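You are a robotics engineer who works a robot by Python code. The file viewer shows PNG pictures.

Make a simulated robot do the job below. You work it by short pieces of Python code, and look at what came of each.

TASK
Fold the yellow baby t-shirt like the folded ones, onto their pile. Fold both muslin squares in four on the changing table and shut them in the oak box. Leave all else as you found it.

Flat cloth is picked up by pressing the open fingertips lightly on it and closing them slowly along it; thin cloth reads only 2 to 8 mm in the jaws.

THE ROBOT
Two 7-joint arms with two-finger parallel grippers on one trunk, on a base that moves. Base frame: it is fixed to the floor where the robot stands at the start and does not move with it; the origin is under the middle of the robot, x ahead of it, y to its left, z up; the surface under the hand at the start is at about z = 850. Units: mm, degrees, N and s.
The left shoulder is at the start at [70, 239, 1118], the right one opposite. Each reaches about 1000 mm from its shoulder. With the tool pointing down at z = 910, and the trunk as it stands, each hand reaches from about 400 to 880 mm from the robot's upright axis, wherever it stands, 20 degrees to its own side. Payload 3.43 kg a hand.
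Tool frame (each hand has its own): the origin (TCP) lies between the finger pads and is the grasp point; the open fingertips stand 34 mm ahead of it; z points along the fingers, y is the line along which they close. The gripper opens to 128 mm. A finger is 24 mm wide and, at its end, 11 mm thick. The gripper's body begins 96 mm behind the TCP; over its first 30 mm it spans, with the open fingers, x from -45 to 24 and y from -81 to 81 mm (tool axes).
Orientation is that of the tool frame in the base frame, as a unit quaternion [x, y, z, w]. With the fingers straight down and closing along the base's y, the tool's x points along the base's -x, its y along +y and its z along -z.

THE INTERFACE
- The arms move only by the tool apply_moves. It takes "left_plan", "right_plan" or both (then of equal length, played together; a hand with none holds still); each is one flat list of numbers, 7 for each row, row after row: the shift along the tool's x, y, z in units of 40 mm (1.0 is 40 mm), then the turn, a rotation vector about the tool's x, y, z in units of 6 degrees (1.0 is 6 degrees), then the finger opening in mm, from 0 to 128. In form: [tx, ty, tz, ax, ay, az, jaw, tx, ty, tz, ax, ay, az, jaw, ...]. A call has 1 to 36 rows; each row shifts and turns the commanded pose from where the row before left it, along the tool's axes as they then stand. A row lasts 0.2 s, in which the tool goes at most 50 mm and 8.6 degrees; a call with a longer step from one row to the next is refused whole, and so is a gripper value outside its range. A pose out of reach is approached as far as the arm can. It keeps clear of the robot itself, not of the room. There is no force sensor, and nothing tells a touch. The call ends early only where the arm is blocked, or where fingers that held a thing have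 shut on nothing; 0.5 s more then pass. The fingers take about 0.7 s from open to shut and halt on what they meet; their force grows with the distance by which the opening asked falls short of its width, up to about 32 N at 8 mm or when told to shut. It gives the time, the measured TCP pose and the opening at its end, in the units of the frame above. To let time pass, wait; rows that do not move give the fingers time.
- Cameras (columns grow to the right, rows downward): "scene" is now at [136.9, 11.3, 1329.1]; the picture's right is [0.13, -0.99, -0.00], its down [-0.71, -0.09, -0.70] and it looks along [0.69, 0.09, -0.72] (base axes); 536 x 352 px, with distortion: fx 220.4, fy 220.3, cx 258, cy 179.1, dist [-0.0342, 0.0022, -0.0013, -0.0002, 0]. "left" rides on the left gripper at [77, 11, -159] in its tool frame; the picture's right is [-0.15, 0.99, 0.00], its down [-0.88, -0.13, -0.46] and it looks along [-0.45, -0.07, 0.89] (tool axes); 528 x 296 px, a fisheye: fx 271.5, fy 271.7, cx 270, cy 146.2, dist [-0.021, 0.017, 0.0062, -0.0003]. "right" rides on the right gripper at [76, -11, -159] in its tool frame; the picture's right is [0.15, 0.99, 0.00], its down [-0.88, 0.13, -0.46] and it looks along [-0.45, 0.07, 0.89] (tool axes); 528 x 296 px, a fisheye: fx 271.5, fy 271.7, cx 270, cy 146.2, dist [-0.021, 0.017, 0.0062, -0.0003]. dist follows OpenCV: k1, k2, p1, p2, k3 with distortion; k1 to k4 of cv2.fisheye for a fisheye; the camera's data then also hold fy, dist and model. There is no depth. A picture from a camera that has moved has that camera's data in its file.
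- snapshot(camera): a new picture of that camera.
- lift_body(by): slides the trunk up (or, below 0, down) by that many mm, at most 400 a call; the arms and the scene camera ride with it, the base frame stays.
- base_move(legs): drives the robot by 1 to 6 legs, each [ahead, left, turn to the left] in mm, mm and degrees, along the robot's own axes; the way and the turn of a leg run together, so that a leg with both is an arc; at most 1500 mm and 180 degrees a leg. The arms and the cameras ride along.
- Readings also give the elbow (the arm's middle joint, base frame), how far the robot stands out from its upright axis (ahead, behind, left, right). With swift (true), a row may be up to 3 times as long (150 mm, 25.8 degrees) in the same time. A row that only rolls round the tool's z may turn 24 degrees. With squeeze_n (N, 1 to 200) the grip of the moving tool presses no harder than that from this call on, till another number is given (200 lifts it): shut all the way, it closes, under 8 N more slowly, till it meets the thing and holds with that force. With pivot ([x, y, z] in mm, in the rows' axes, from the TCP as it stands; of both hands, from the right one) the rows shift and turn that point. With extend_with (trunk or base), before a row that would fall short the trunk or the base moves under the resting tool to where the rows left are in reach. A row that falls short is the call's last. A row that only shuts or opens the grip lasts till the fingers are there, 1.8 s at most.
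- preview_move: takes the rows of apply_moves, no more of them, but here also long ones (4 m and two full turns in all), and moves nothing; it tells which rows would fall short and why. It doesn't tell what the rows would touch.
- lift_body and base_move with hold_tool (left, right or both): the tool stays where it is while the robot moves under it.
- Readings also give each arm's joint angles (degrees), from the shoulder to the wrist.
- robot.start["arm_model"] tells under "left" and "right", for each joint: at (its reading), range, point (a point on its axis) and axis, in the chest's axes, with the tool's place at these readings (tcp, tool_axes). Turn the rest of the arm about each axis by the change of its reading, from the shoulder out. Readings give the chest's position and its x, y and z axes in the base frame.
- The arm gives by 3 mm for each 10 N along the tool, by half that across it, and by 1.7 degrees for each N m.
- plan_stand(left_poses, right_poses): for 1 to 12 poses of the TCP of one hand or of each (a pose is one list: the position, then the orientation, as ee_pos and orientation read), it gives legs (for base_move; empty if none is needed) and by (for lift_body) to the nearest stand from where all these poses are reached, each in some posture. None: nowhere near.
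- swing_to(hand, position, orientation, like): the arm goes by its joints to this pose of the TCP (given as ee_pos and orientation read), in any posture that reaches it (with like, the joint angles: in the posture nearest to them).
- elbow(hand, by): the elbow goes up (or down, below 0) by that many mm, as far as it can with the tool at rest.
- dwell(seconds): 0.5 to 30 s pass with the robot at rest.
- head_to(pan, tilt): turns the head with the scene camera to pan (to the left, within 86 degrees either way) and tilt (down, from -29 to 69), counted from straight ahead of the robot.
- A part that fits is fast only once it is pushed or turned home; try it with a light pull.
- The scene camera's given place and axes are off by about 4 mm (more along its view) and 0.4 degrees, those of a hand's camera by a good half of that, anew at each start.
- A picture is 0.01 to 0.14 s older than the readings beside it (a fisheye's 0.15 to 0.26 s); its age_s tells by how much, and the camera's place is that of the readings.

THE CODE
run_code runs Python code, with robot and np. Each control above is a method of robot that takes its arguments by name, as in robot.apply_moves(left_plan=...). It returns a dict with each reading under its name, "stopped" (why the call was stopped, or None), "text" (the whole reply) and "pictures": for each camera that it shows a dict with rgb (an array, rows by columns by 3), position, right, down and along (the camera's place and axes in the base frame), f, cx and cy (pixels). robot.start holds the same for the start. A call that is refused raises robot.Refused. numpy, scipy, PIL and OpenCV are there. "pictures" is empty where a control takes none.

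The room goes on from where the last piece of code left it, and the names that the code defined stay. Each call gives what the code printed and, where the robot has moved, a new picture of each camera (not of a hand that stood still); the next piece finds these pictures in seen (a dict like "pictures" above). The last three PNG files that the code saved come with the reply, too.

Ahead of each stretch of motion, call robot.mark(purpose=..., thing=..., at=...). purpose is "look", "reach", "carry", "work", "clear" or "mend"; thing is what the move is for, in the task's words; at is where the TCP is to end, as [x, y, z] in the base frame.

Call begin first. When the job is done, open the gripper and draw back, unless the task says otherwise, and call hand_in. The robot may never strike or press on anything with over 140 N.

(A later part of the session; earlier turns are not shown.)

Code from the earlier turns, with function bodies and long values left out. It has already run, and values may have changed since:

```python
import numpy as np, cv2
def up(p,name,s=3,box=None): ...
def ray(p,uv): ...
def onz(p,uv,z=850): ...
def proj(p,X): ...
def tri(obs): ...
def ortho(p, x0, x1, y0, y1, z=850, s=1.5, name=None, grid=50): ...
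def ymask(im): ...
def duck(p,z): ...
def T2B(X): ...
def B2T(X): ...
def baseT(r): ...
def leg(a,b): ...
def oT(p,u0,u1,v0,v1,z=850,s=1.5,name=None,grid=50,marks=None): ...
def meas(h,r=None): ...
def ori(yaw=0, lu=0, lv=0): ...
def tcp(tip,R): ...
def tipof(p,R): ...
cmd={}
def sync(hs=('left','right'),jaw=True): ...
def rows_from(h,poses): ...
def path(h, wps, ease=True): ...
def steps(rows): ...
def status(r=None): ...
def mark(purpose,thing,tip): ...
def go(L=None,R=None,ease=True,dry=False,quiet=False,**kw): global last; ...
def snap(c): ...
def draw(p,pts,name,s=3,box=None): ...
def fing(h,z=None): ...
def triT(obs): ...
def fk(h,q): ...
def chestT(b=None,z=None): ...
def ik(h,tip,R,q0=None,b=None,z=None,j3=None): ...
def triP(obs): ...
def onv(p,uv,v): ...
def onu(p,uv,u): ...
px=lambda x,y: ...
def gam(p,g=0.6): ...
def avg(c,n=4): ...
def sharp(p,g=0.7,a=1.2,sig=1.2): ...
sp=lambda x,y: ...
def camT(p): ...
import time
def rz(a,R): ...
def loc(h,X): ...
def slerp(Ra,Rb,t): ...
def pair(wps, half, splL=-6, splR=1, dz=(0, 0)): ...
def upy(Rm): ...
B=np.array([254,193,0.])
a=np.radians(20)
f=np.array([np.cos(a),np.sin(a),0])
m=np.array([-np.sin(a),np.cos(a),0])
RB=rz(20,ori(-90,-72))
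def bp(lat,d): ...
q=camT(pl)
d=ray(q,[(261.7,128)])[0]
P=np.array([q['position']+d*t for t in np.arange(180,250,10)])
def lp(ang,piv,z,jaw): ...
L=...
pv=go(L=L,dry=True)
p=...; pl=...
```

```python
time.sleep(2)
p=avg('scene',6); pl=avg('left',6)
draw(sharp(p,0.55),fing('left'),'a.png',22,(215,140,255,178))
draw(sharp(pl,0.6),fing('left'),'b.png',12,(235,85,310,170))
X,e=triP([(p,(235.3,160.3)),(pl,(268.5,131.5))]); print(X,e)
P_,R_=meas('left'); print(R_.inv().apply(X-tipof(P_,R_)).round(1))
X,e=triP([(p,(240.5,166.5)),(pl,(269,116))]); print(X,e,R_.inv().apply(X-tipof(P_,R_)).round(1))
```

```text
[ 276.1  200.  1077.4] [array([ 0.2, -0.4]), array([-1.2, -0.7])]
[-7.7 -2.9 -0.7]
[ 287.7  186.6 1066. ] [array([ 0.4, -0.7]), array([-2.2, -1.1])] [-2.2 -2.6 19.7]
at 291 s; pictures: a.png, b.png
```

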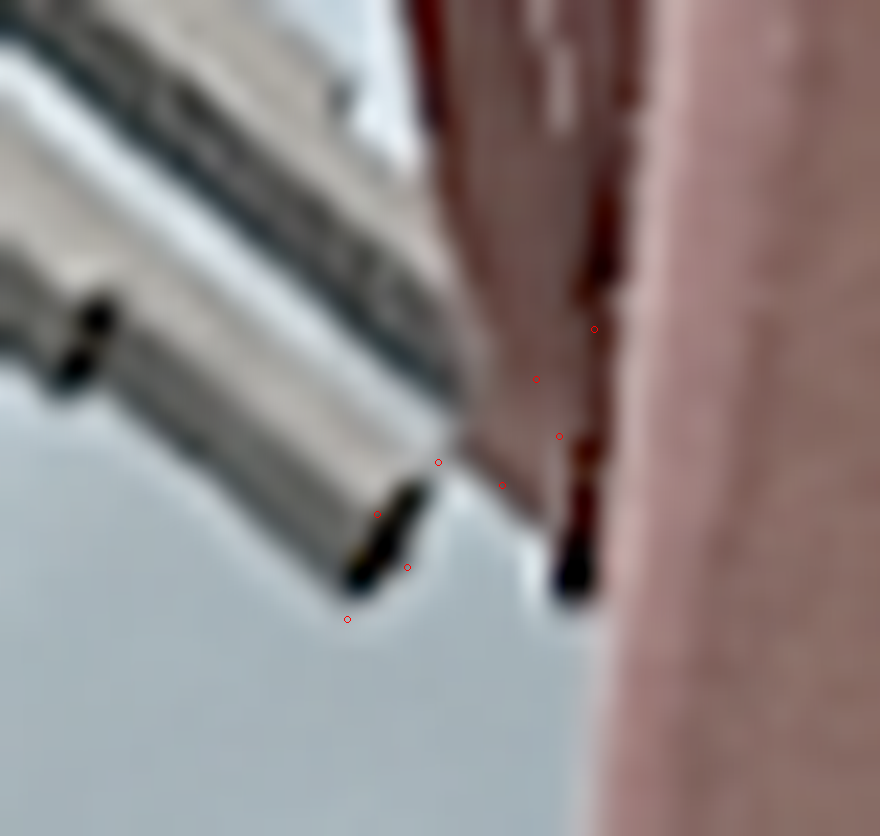

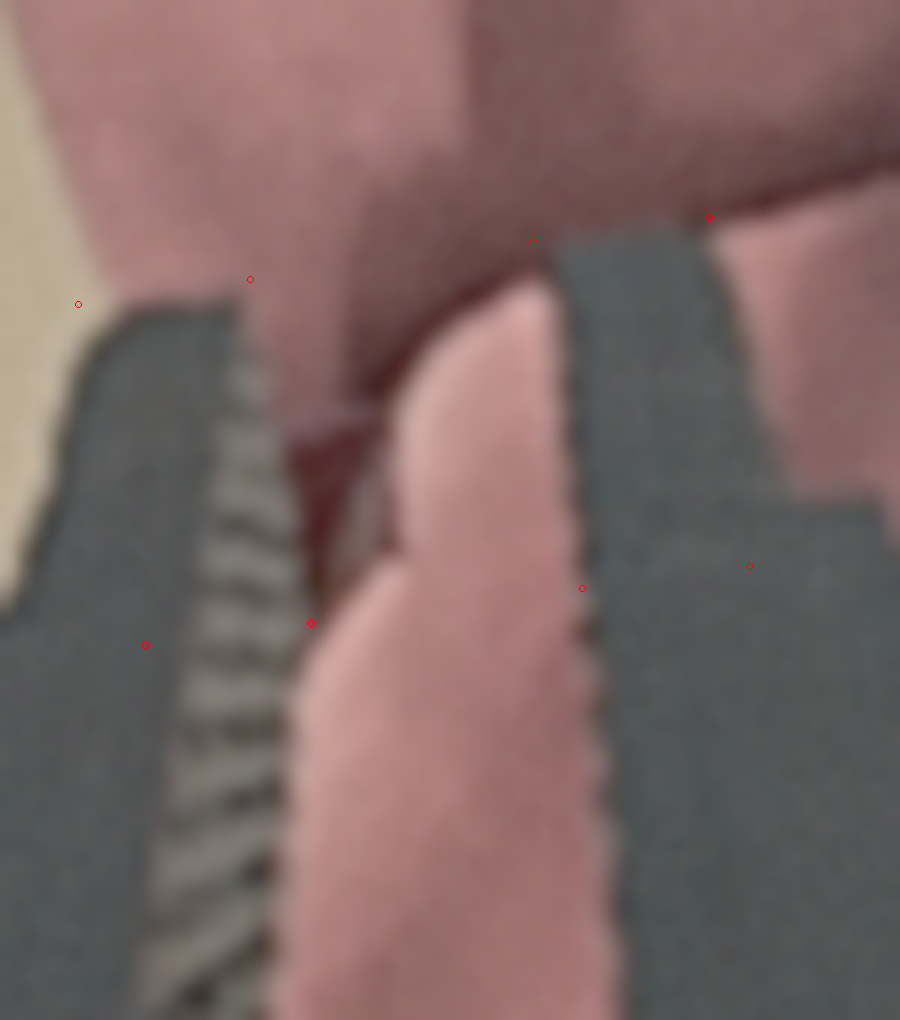

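```python
L=[(4,(276,206,1074),rz(-31,ori(-90,-72)),24),(4,(278,211,1074),rz(-12,ori(-90,-72)),28)]
mark('reach','pink muslin square',L[-1][1])
go(L=L)
time.sleep(2)
p=avg('scene',6); pl=avg('left',6)
draw(sharp(p,0.55),fing('left'),'a.png',22,(215,140,255,178))
draw(sharp(pl,0.6),fing('left'),'b.png',12,(235,85,310,170))
```

```text
left tip [ 276.6  210.4 1072.8] err [-1.5 -0.5 -1.3] deg 0.3 gap 28.1 j [54, 32, -55, 99, 118, -59, -58]
right tip [ 290.3  205.7 1395.6] err [0.3 0.8 0.6] deg 0.3 gap 3.0 j [106, 52, -69, 115, -65, 54, 0]
t 293.4 stopped None chest z 1288.5 base [ 219.8 -347.9   89.5]
["left joints allow a turn about the tool's z of: [120.0, -260.0]"]
at 293 s; pictures: scene, left, a.png, b.png
```

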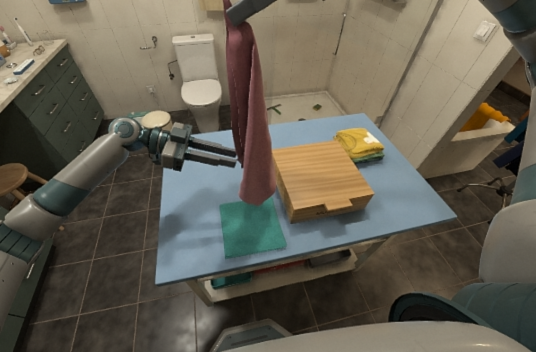

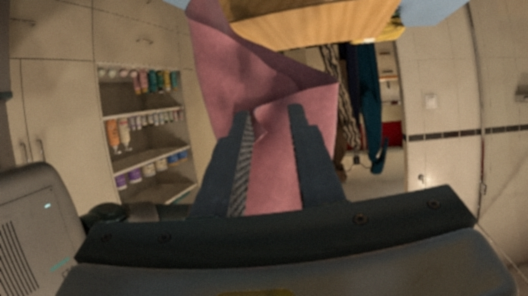

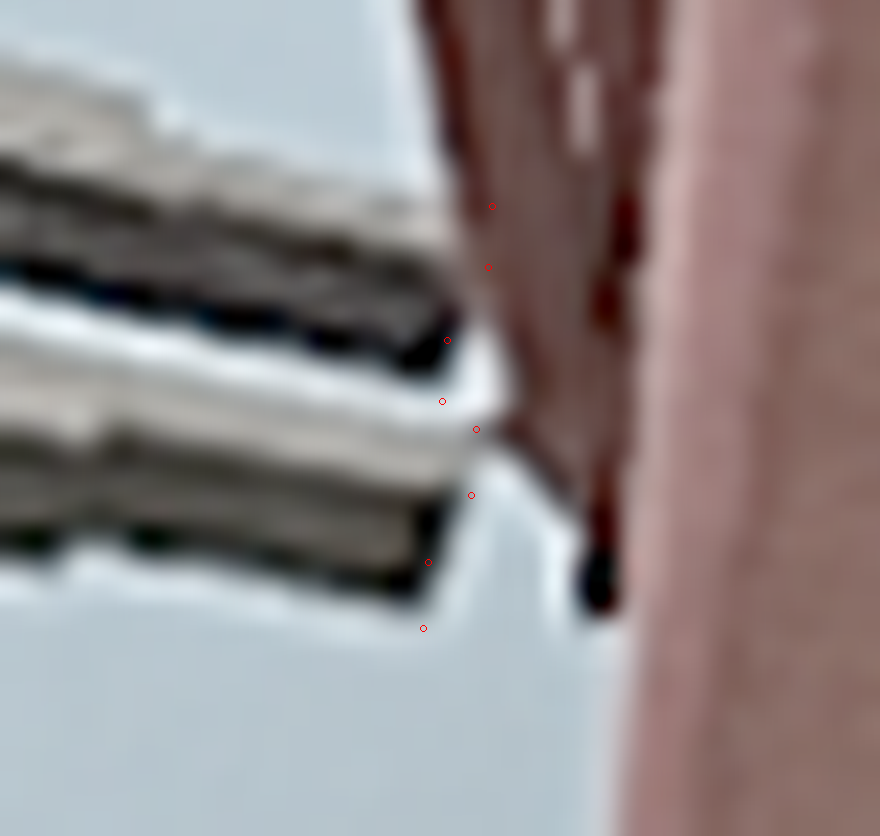

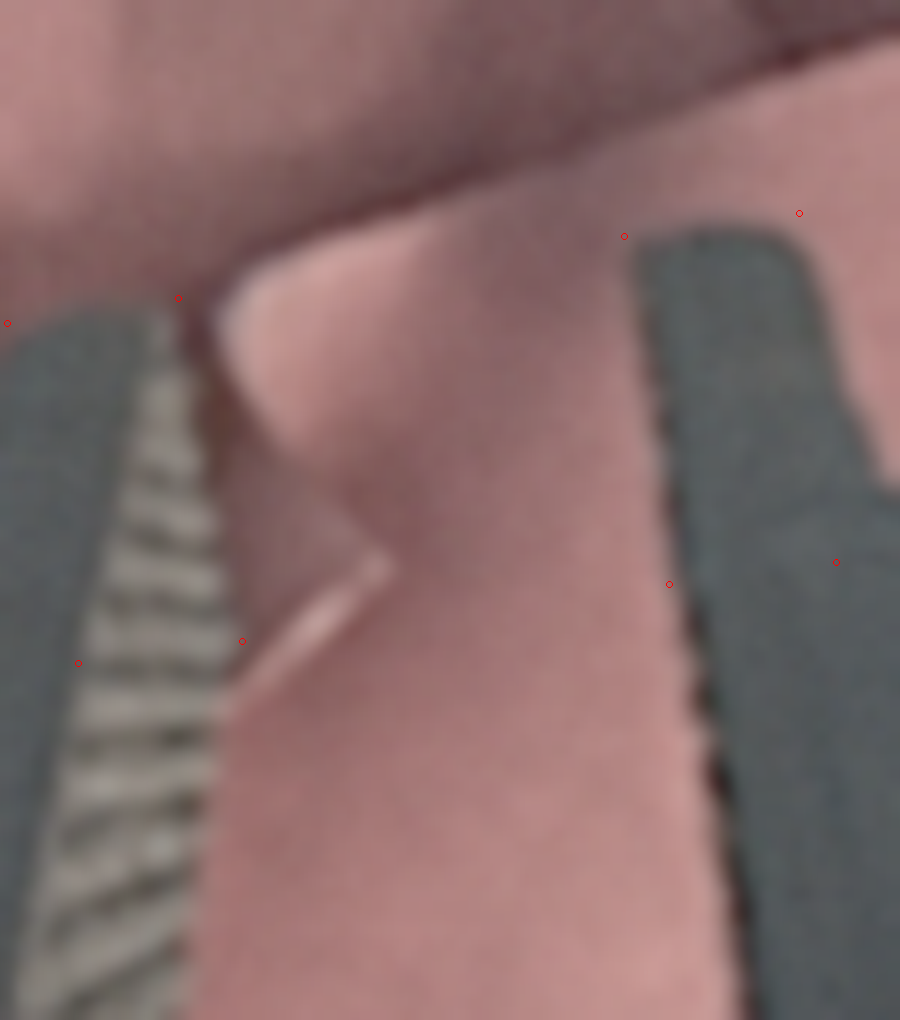

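```python
time.sleep(2)
p=avg('scene',6); pl=avg('left',6)
P_,R_=meas('left'); T_=tipof(P_,R_)
for a,b in [((236.8,159.3),(267.3,131.7)),((241.7,167),(253,111))]:
    X,e=triP([(p,a),(pl,b)]); print(X,e,R_.inv().apply(X-T_).round(1))
up(sharp(p,0.6),'a.png',6,(190,0,300,210))
up(sharp(pl,0.7),'b.png',5,(170,0,370,220))
print(onz(camT(pl),[(337,82),(300,93),(275,101)],1030).round(0), onz(camT(pl),[(300,93),(275,101)],1050).round(0))
```

```text
[ 279.8  204.1 1078.7] [array([-0.1, -1.1]), array([-2.9, -2.2])] [-7.  -5.5  2.5]
[ 290.1  190.8 1061.1] [array([ 0.1, -1.3]), array([-3.4, -2.3])] [  5.9 -16.3  20.1]
[[ 666.  264. 1030.]
 [1221.  102. 1030.]
 [3738. -614. 1030.]] [[ 443.  212. 1050.]
 [1247.  -16. 1050.]]
at 293 s; pictures: a.png, b.png
```

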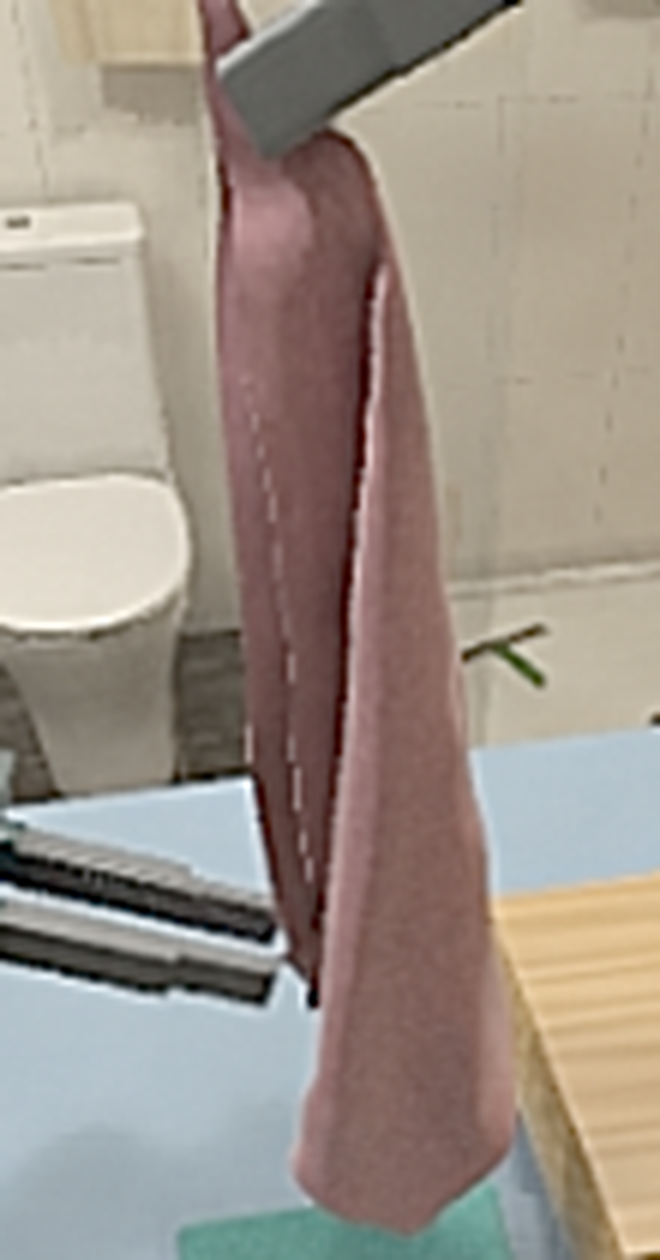

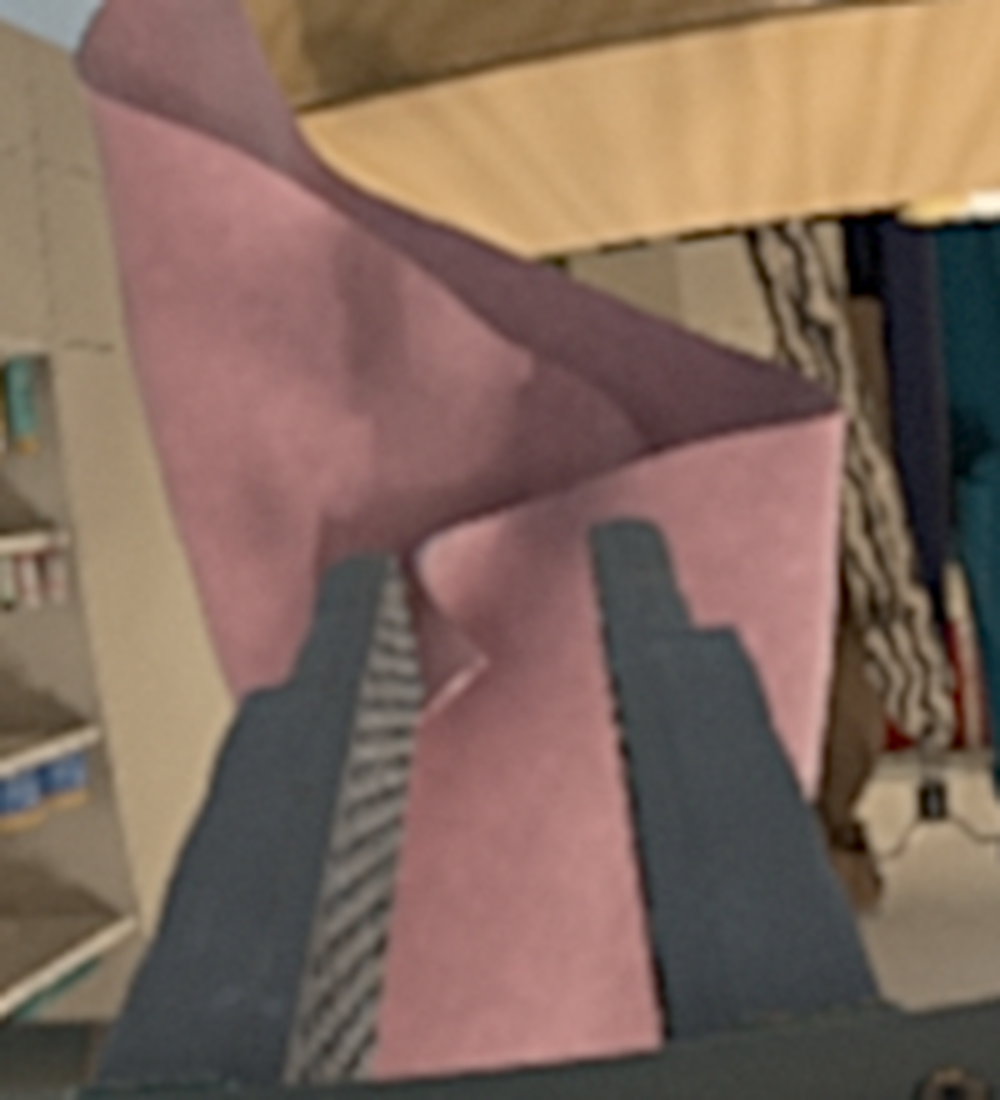

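```python
a=np.radians(-12); m=np.array([-np.sin(a),np.cos(a),0]); f=np.array([np.cos(a),np.sin(a),0])
c=np.array([278,211,1074.])-11*m+[0,0,3]
mark('reach','pink muslin square',c)
go(L=[(3,c,None,28)])
time.sleep(2.3)
p=avg('scene',6); pl=avg('left',6)
draw(sharp(p,0.55),fing('left'),'a.png',22,(215,140,255,178))
draw(sharp(pl,0.6),fing('left'),'b.png',9,(225,85,320,200))
```

```text
left tip [ 275.   199.4 1075.3] err [-0.7 -0.7 -1.8] deg 0.4 gap 28.1 j [53, 33, -55, 101, 117, -58, -56]
right tip [ 290.1  205.3 1395.8] err [0.2 0.5 0.8] deg 0.3 gap 3.0 j [106, 52, -69, 115, -65, 54, 0]
t 294.4 stopped None chest z 1288.5 base [ 219.8 -347.9   89.5]
["left joints allow a turn about the tool's z of: [120.0, -260.0]"]
at 295 s; pictures: scene, left, a.png, b.png
```

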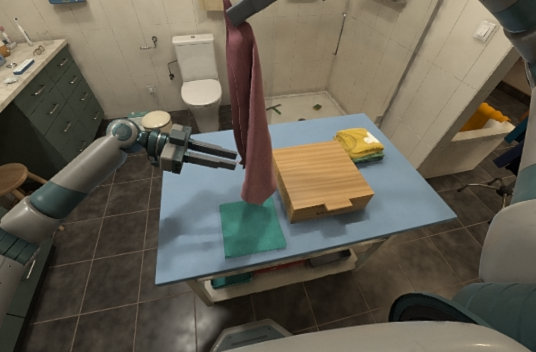

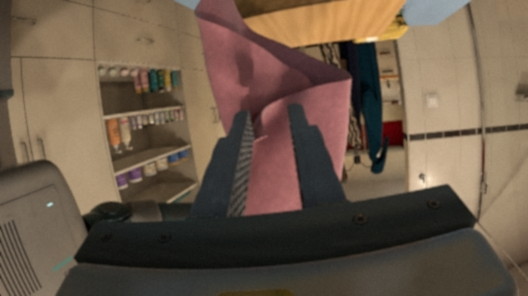

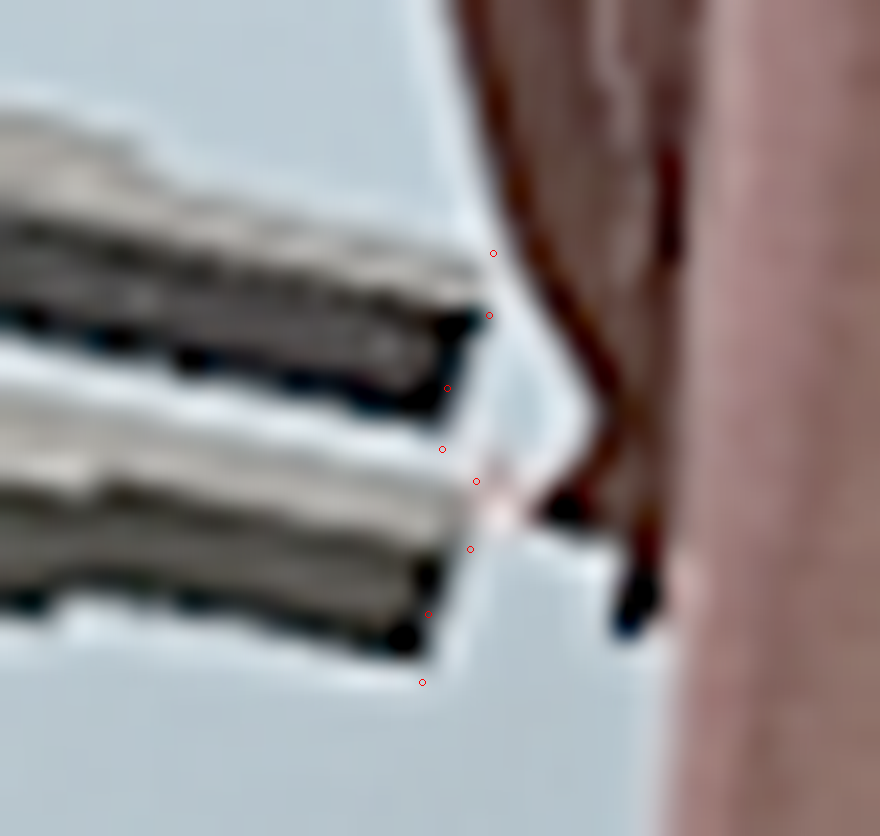

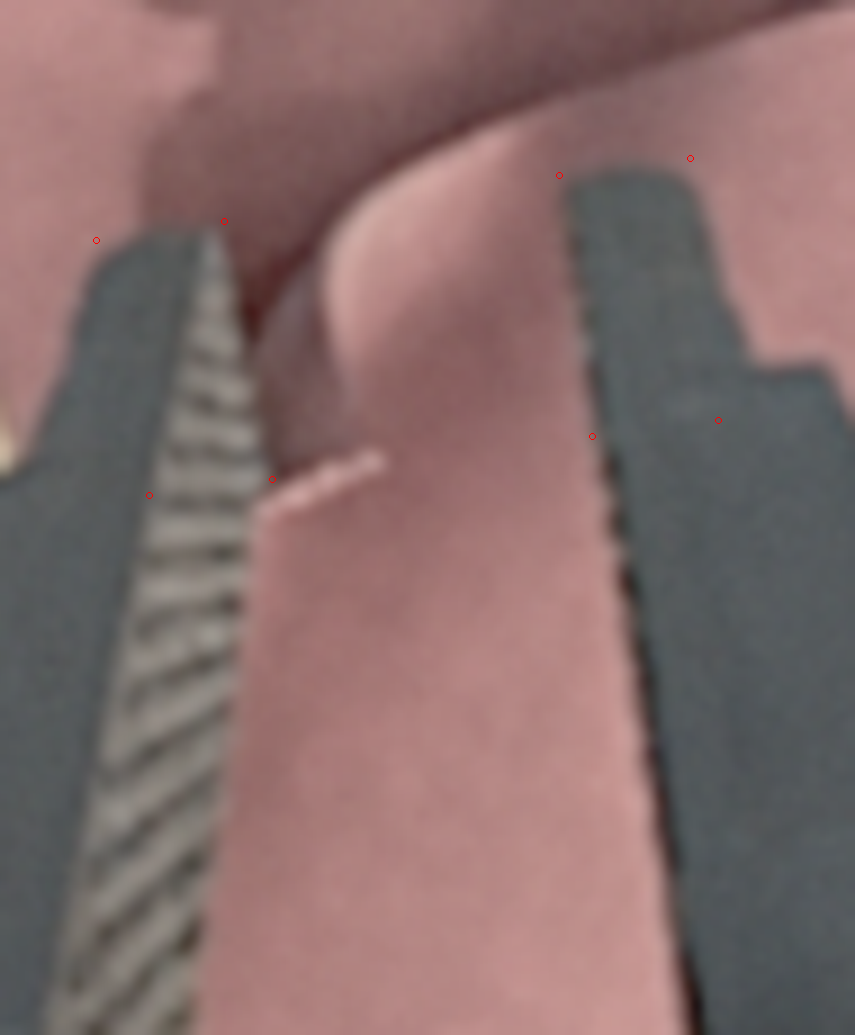

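```python
mark('mend','pink muslin square',(228,190,1082))
go(L=[(3,(255,203,1080),None,32),(5,(228,190,1082),rz(18,ori(-90,-72)),34)])
time.sleep(2.5)
```

```text
left tip [ 227.4  189.8 1080.6] err [-0.6 -0.1 -1.4] deg 0.5 gap 34.0 j [49, 49, -60, 128, 71, -32, -4]
right tip [ 289.7  205.5 1395.7] err [-0.2  0.6  0.7] deg 0.3 gap 3.0 j [106, 52, -69, 115, -65, 54, 0]
t 297.7 stopped None chest z 1288.7 base [ 219.8 -347.9   89.5]
["left joints allow a turn about the tool's z of: [330.0, -190.0]"]
at 298 s; pictures: scene, left
```

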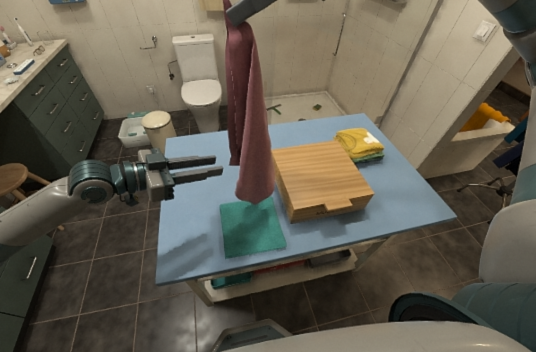

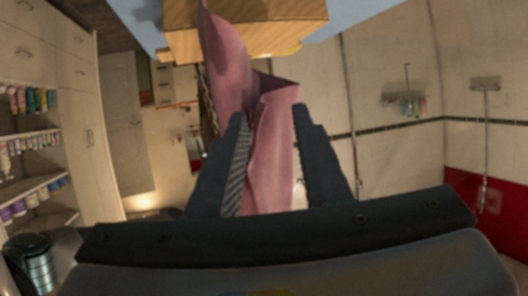

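```python
time.sleep(2.3)
p=avg('scene',6); pl=avg('left',6)
draw(sharp(p,0.55),fing('left'),'a.png',18,(205,132,255,180))
draw(sharp(pl,0.6),fing('left'),'b.png',8,(215,60,325,190))
```

```text
at 298 s; pictures: a.png, b.png
```

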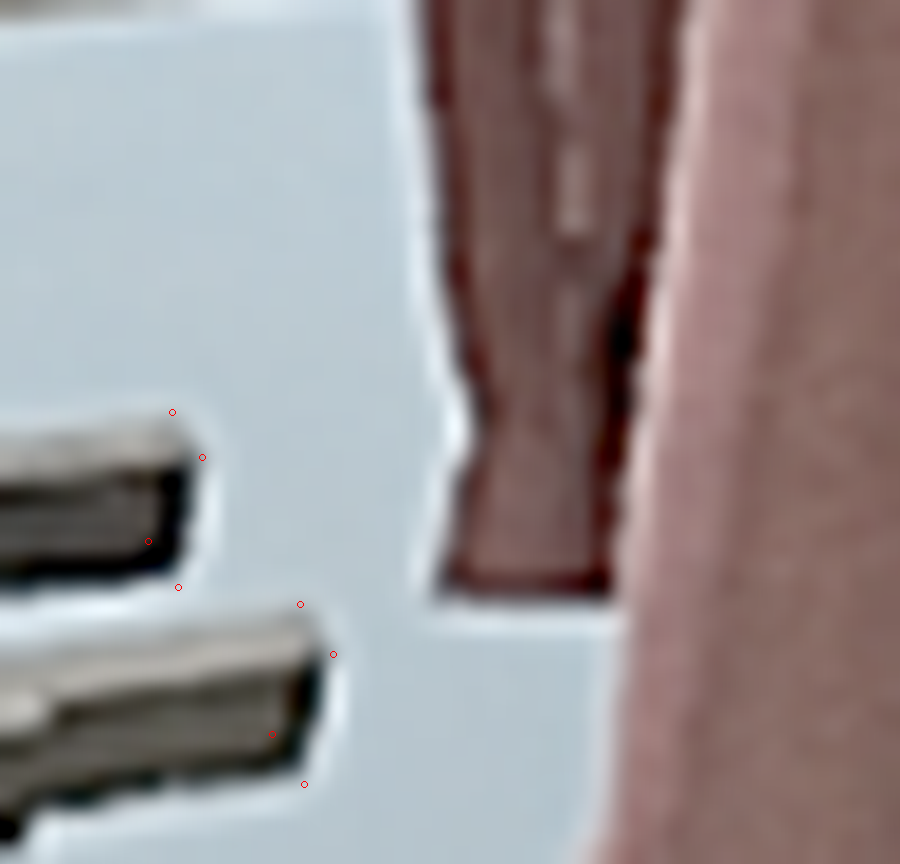

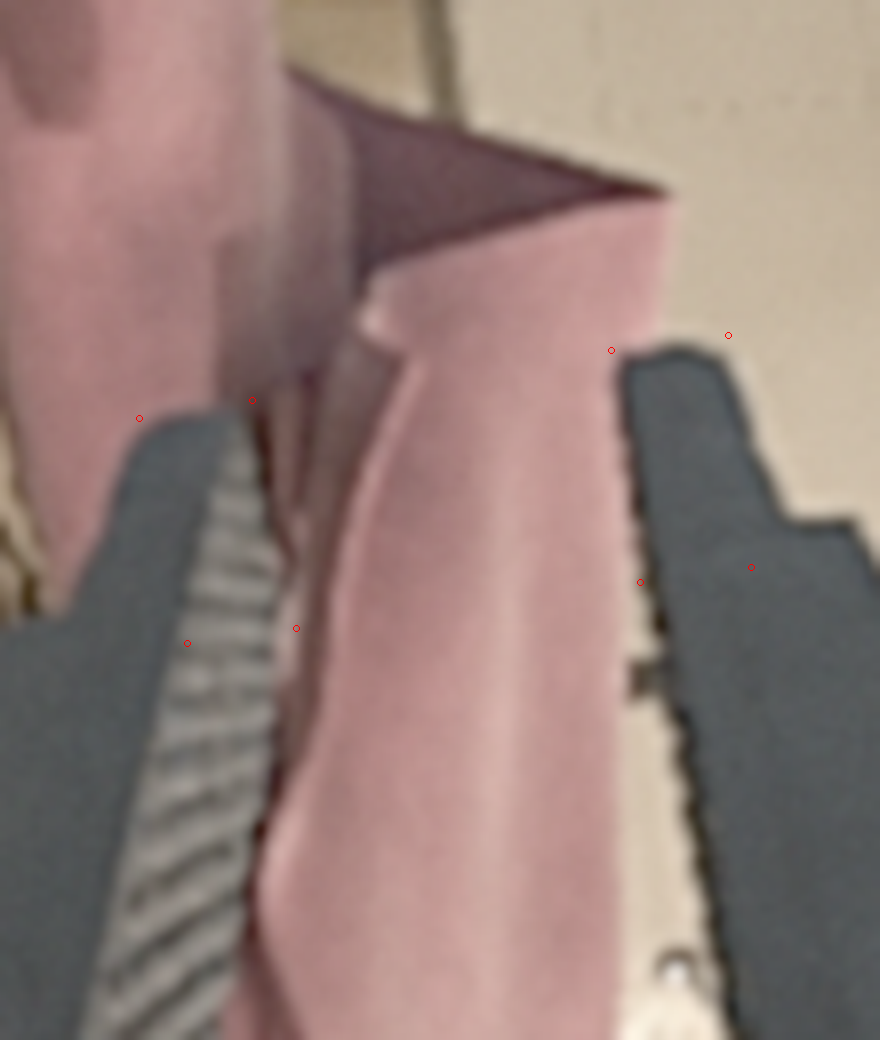

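```python
P_,R_=meas('left'); T_=tipof(P_,R_)
for a,b in [((228.7,165),(266,104)),((230.5,155.5),(257.5,128)),((236.8,164.5),(260,100)),((236.5,145),(251,150)),((236.8,155),(251,130)),((236.8,163),(252,107))]:
    X,e=triP([(p,a),(pl,b)]); print(X,e,R_.inv().apply(X-T_).round(1))
# side edge of B: sample rays in left picture and intersect with the scene silhouette
im=np.asarray(p['rgb'],float)
def edge_x(y):
    row=im[int(round(y)),220:240,2]; th=(row[:3].mean()+row.min())/2
    i=np.argmax(row<th); return 220+i-1+(row[i-1]-th)/(row[i-1]-row[i])
q=camT(pl)
for b in [(266,105),(262,115),(258,128),(255.5,145),(252,157),(247.5,168)]:
    d=ray(q,[b])[0]; P=np.array([q['position']+d*t for t in np.arange(200,280,1.)]); uv=proj(camT(p),P)
    er=[abs(u_-edge_x(min(v_,164))) for u_,v_ in uv]; k=int(np.argmin(er)); print(b,P[k].round(1),uv[k].round(1),R_.inv().apply(P[k]-T_).round(1))
```

```text
[ 255.6  195.3 1067. ] [array([0., 0.]), array([0., 0.])] [ 4.1 -3.4 31.3]
[ 265.1  192.6 1092.8] [array([1.1, 2.8]), array([6.8, 5. ])] [-22.9  -9.2  31.1]
[ 277.4  196.1 1062.7] [array([0.1, 0.2]), array([0.4, 0.3])] [ 1.7 -9.4 52.6]
[ 284.6  191.1 1119.1] [array([2.1, 5. ]), array([10.5,  8.3])] [-53.5 -16.8  40.2]
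[ 280.9  189.3 1094.8] [array([1. , 2.7]), array([6.2, 4.5])] [-29.1 -17.2  43.8]
[ 277.9  190.  1070.4] [array([0.4, 1.3]), array([3.1, 2.1])] [ -5.1 -15.4  48.9]
(266, 105) [ 255.8  195.3 1067.9] [228.8 164.8] [ 3.2 -3.5 31.2]
(262, 115) [ 255.8  190.5 1076. ] [228.7 163.9] [-4.1 -8.1 27.3]
(258, 128) [ 257.3  185.8 1086.7] [229.2 162.2] [-14.2 -13.2  23.9]
(255.5, 145) [ 259.5  181.9 1101.4] [229.7 159.1] [-28.4 -17.6  20.3]
(252, 157) [ 261.7  177.7 1111.8] [230.4 157.2] [-38.5 -22.4  17.8]
(247.5, 168) [ 262.7  172.3 1121.2] [230.8 155.9] [-47.1 -27.9  14.3]
at 298 s; pictures: none, as the robot has not moved
```

```python
Tc=tipof(*cmd['left']); Rc=cmd['left'][1]
w1=Tc+Rc.apply([-3,-7,12]); w2=Tc+Rc.apply([-3,-7,44])
mark('reach','pink muslin square',w2)
go(L=[(2,w1,None,30),(4,w2,None,28)])
p=avg('scene',4); pl=avg('left',4)
draw(sharp(p,0.55),fing('left'),'a.png',18,(205,132,255,180))
draw(sharp(pl,0.6),fing('left'),'b.png',8,(215,60,325,190))
```

```text
Traceback (most recent call last):
  File "code108", line 2, in <module>
    Tc=tipof(*cmd['left']); Rc=cmd['left'][1]
TypeError: tipof() takes 2 positional arguments but 3 were given
at 298 s; pictures: none, as the robot has not moved
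```

```python
Rc=cmd['left'][1]; Tc=tipof(cmd['left'][0],Rc)
w1=Tc+Rc.apply([-3,-7,12]); w2=Tc+Rc.apply([-3,-7,44])
mark('reach','pink muslin square',w2)
go(L=[(2,w1,None,30),(4,w2,None,28)])
p=avg('scene',4); pl=avg('left',4)
draw(sharp(p,0.55),fing('left'),'a.png',18,(205,132,255,180))
draw(sharp(pl,0.6),fing('left'),'b.png',8,(215,60,325,190))
```

```text
left tip [ 270.6  196.  1069.9] err [-0.3 -0.6 -1.5] deg 0.2 gap 28.1 j [48, 42, -60, 126, 63, -34, 1]
right tip [ 289.9  205.3 1395.8] err [-0.   0.5  0.8] deg 0.3 gap 3.0 j [106, 52, -69, 115, -65, 54, 0]
t 299.8 stopped None chest z 1288.7 base [ 219.8 -347.9   89.5]
["left joints allow a turn about the tool's z of: [320.0, -200.0]"]
at 300 s; pictures: scene, left, a.png, b.png
```

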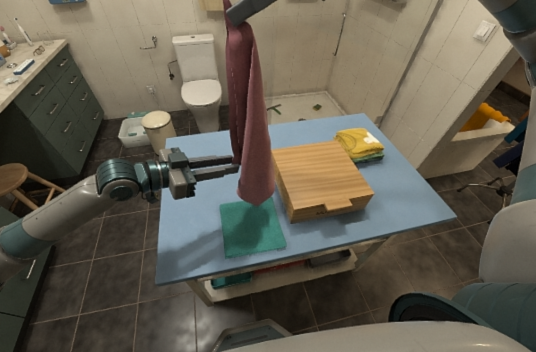

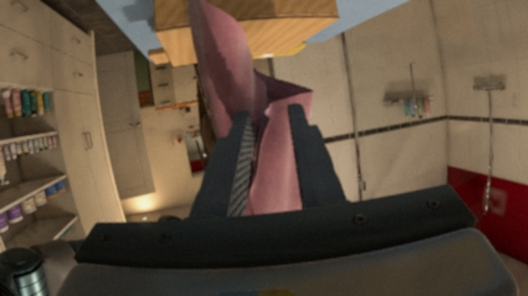

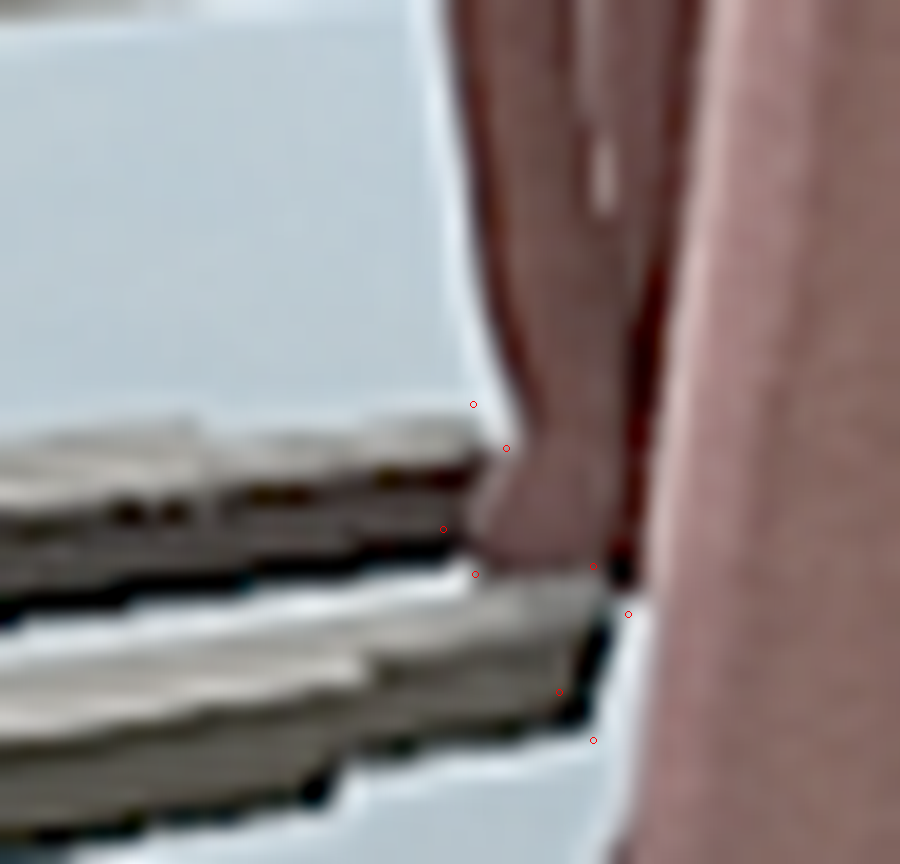

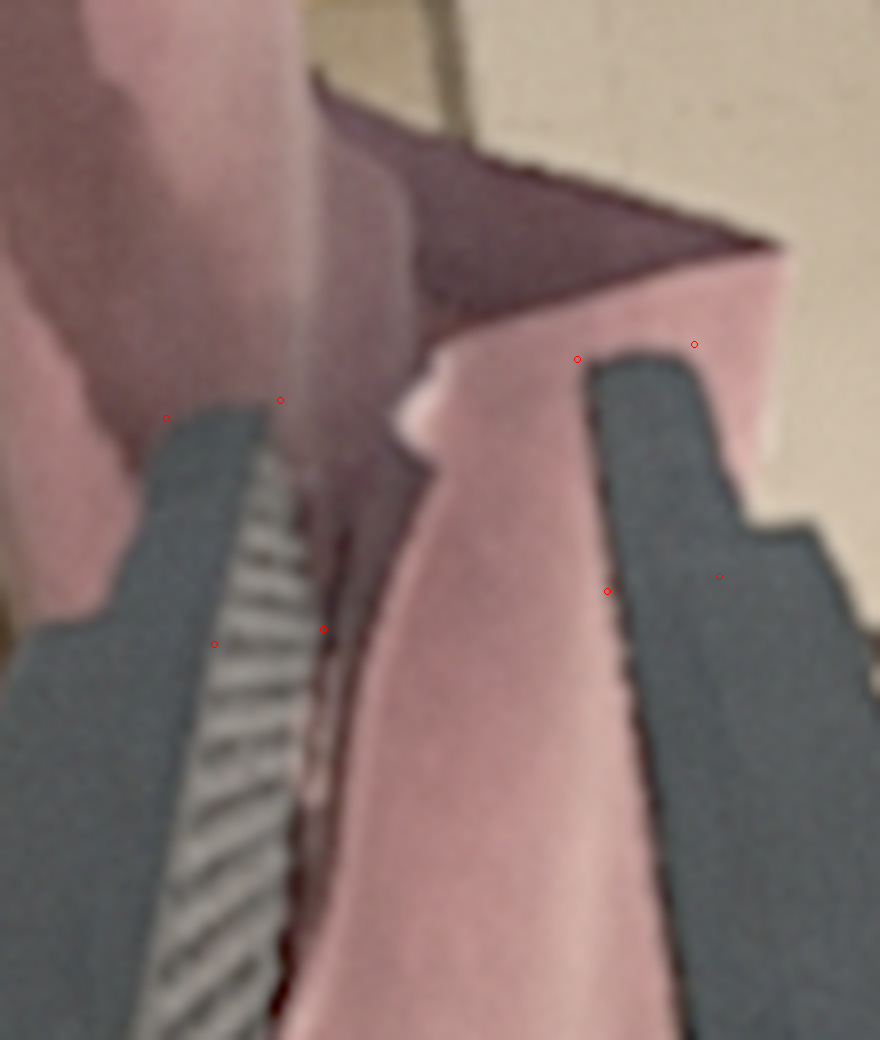

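```python
time.sleep(2.3)
p=avg('scene',6); pl=avg('left',6)
draw(sharp(p,0.5),fing('left'),'a.png',22,(215,132,255,178))
draw(sharp(pl,0.5),fing('left'),'b.png',11,(235,90,305,190))
P_,R_=meas('left'); T_=tipof(P_,R_)
for a,b in [((230.3,161.3),(269.3,118.5))]:
    X,e=triP([(p,a),(pl,b)]); print(X,e,R_.inv().apply(X-T_).round(1))
```

```text
[ 262.7  197.4 1070.5] [array([0.7, 1.8]), array([5.8, 4.1])] [ 1.6  3.8 -6.9]
at 300 s; pictures: a.png, b.png
```

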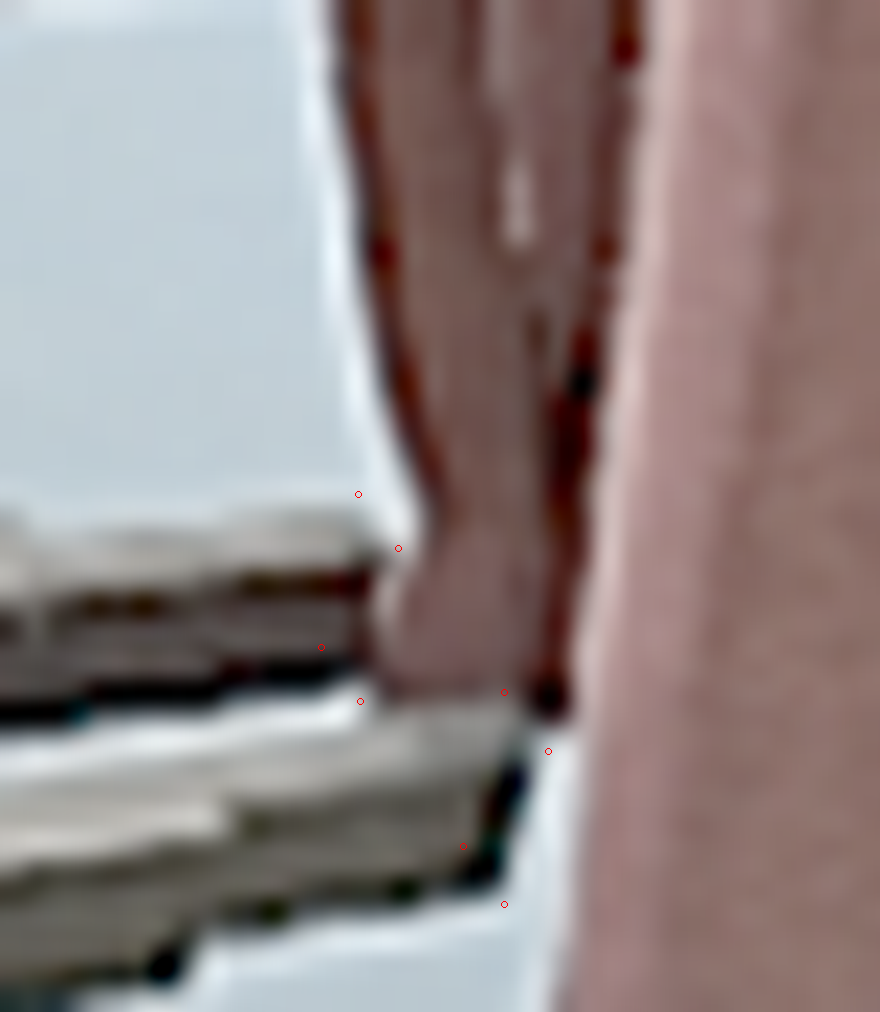

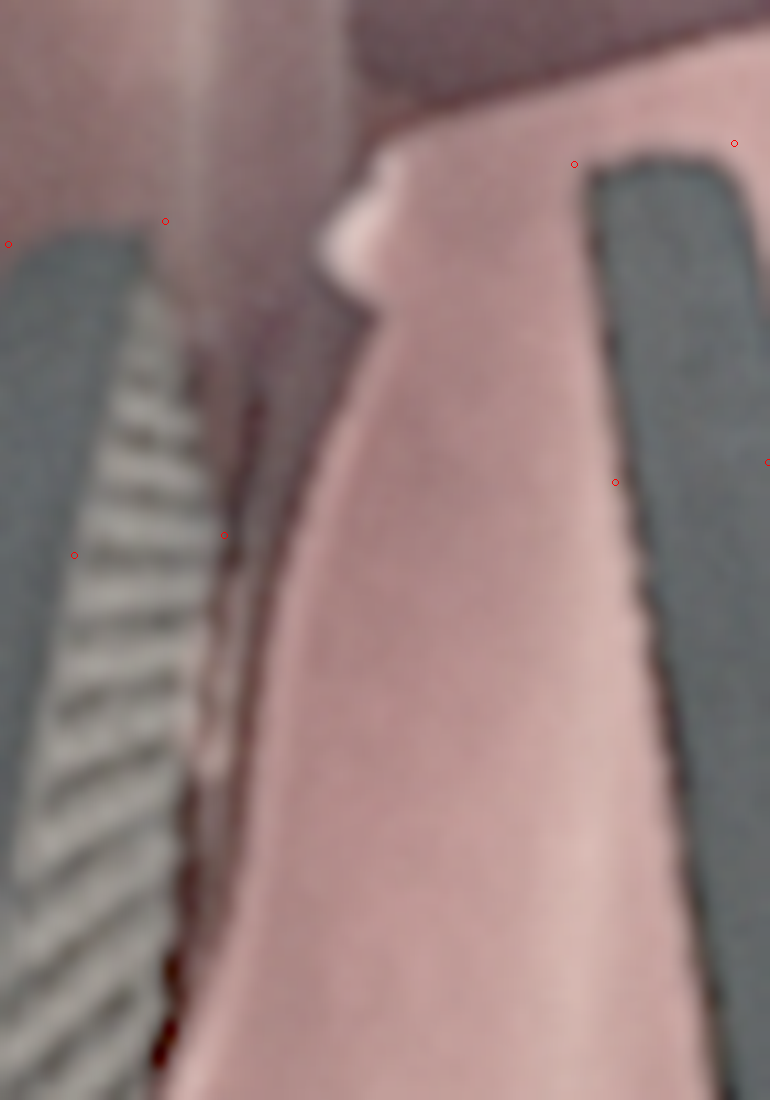

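```python
w3=w2+Rc.apply([0,0,5])
mark('reach','pink muslin square',w3)
go(L=[(2,w3,None,28),(1,None,None,28),(4,None,None,0),(1,None,None,0)])
p=avg('scene',4); pl=avg('left',4)
draw(sharp(p,0.5),fing('left'),'a.png',22,(215,132,255,178))
draw(sharp(pl,0.5),fing('left'),'b.png',9,(225,70,315,190))
```

```text
left tip [ 275.5  197.6 1068. ] err [ 0.1 -0.4 -1.7] deg 0.3 gap 2.2 j [48, 41, -60, 126, 63, -35, 1]
right tip [ 290.   205.5 1395.7] err [0.1 0.7 0.7] deg 0.3 gap 3.0 j [106, 52, -69, 115, -65, 54, 0]
t 302.7 stopped None chest z 1288.7 base [ 219.8 -347.9   89.5]
["left joints allow a turn about the tool's z of: [320.0, -200.0]"]
at 303 s; pictures: scene, left, a.png, b.png
```

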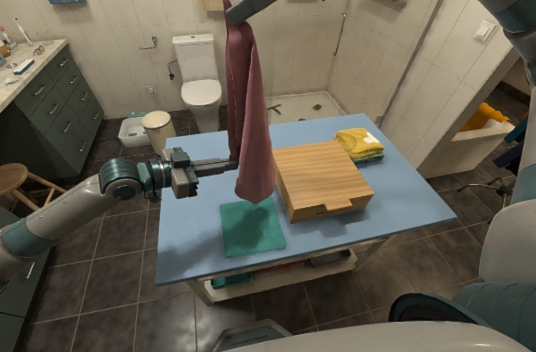

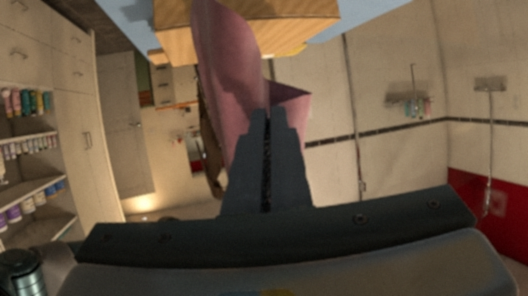

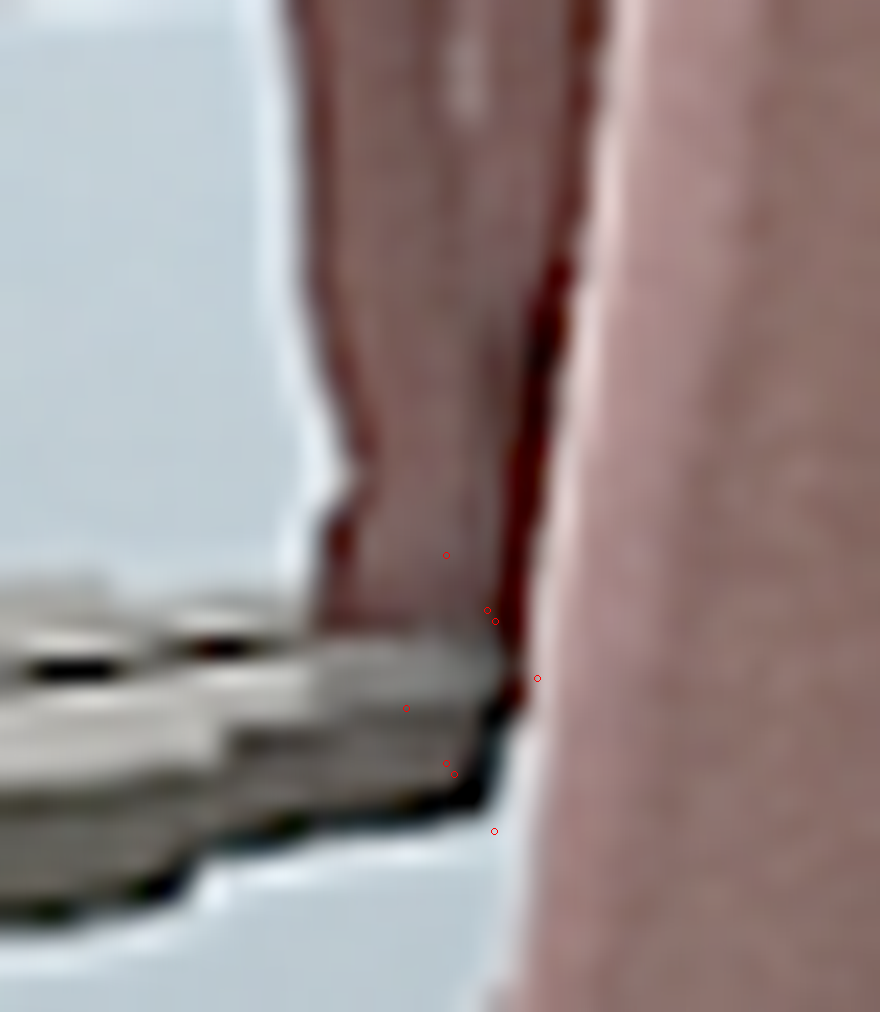

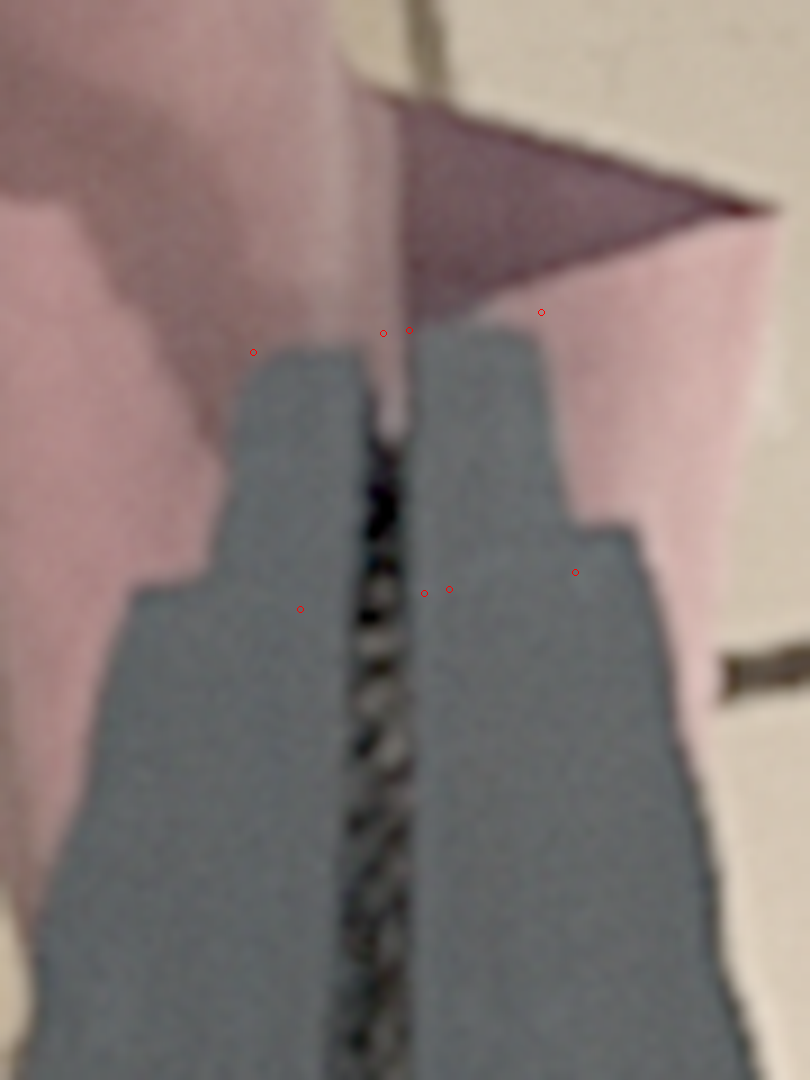

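```python
R=[(8,(300,235,1392),rz(20,ori(-90,55)),0)]
L=[(8,(150,230,1113),rz(8,ori(-90,-55)),0)]
pv=go(L=L,R=R,dry=True)
if 'every row' in pv['text']:
    mark('work','pink muslin square',L[-1][1])
    go(L=L,R=R)
    p=snap('scene'); up(sharp(p,0.7),'a.png',4,(110,0,330,240))
```

```text
[(np.float64(22.1), np.float64(2.5), 8), (np.float64(7.5), np.float64(5.0), 8)] 1.0
every row is in reach
left tip [ 149.3  229.5 1111.4] err [-0.6 -0.5 -1.6] deg 0.2 gap 2.2 j [65, 51, -59, 115, 103, -56, -28]
right tip [ 298.4  237.1 1392.2] err [-1.7  2.1  0.3] deg 0.2 gap 2.6 j [99, 34, -63, 77, -41, 92, -50]
t 305.9 stopped None chest z 1289.4 base [ 219.8 -347.9   89.5]
["left joints allow a turn about the tool's z of: [140.0, -240.0]", "right joints allow a turn about the tool's z of: [260.0, -130.0]"]
at 306 s; pictures: scene, right, left, a.png
```

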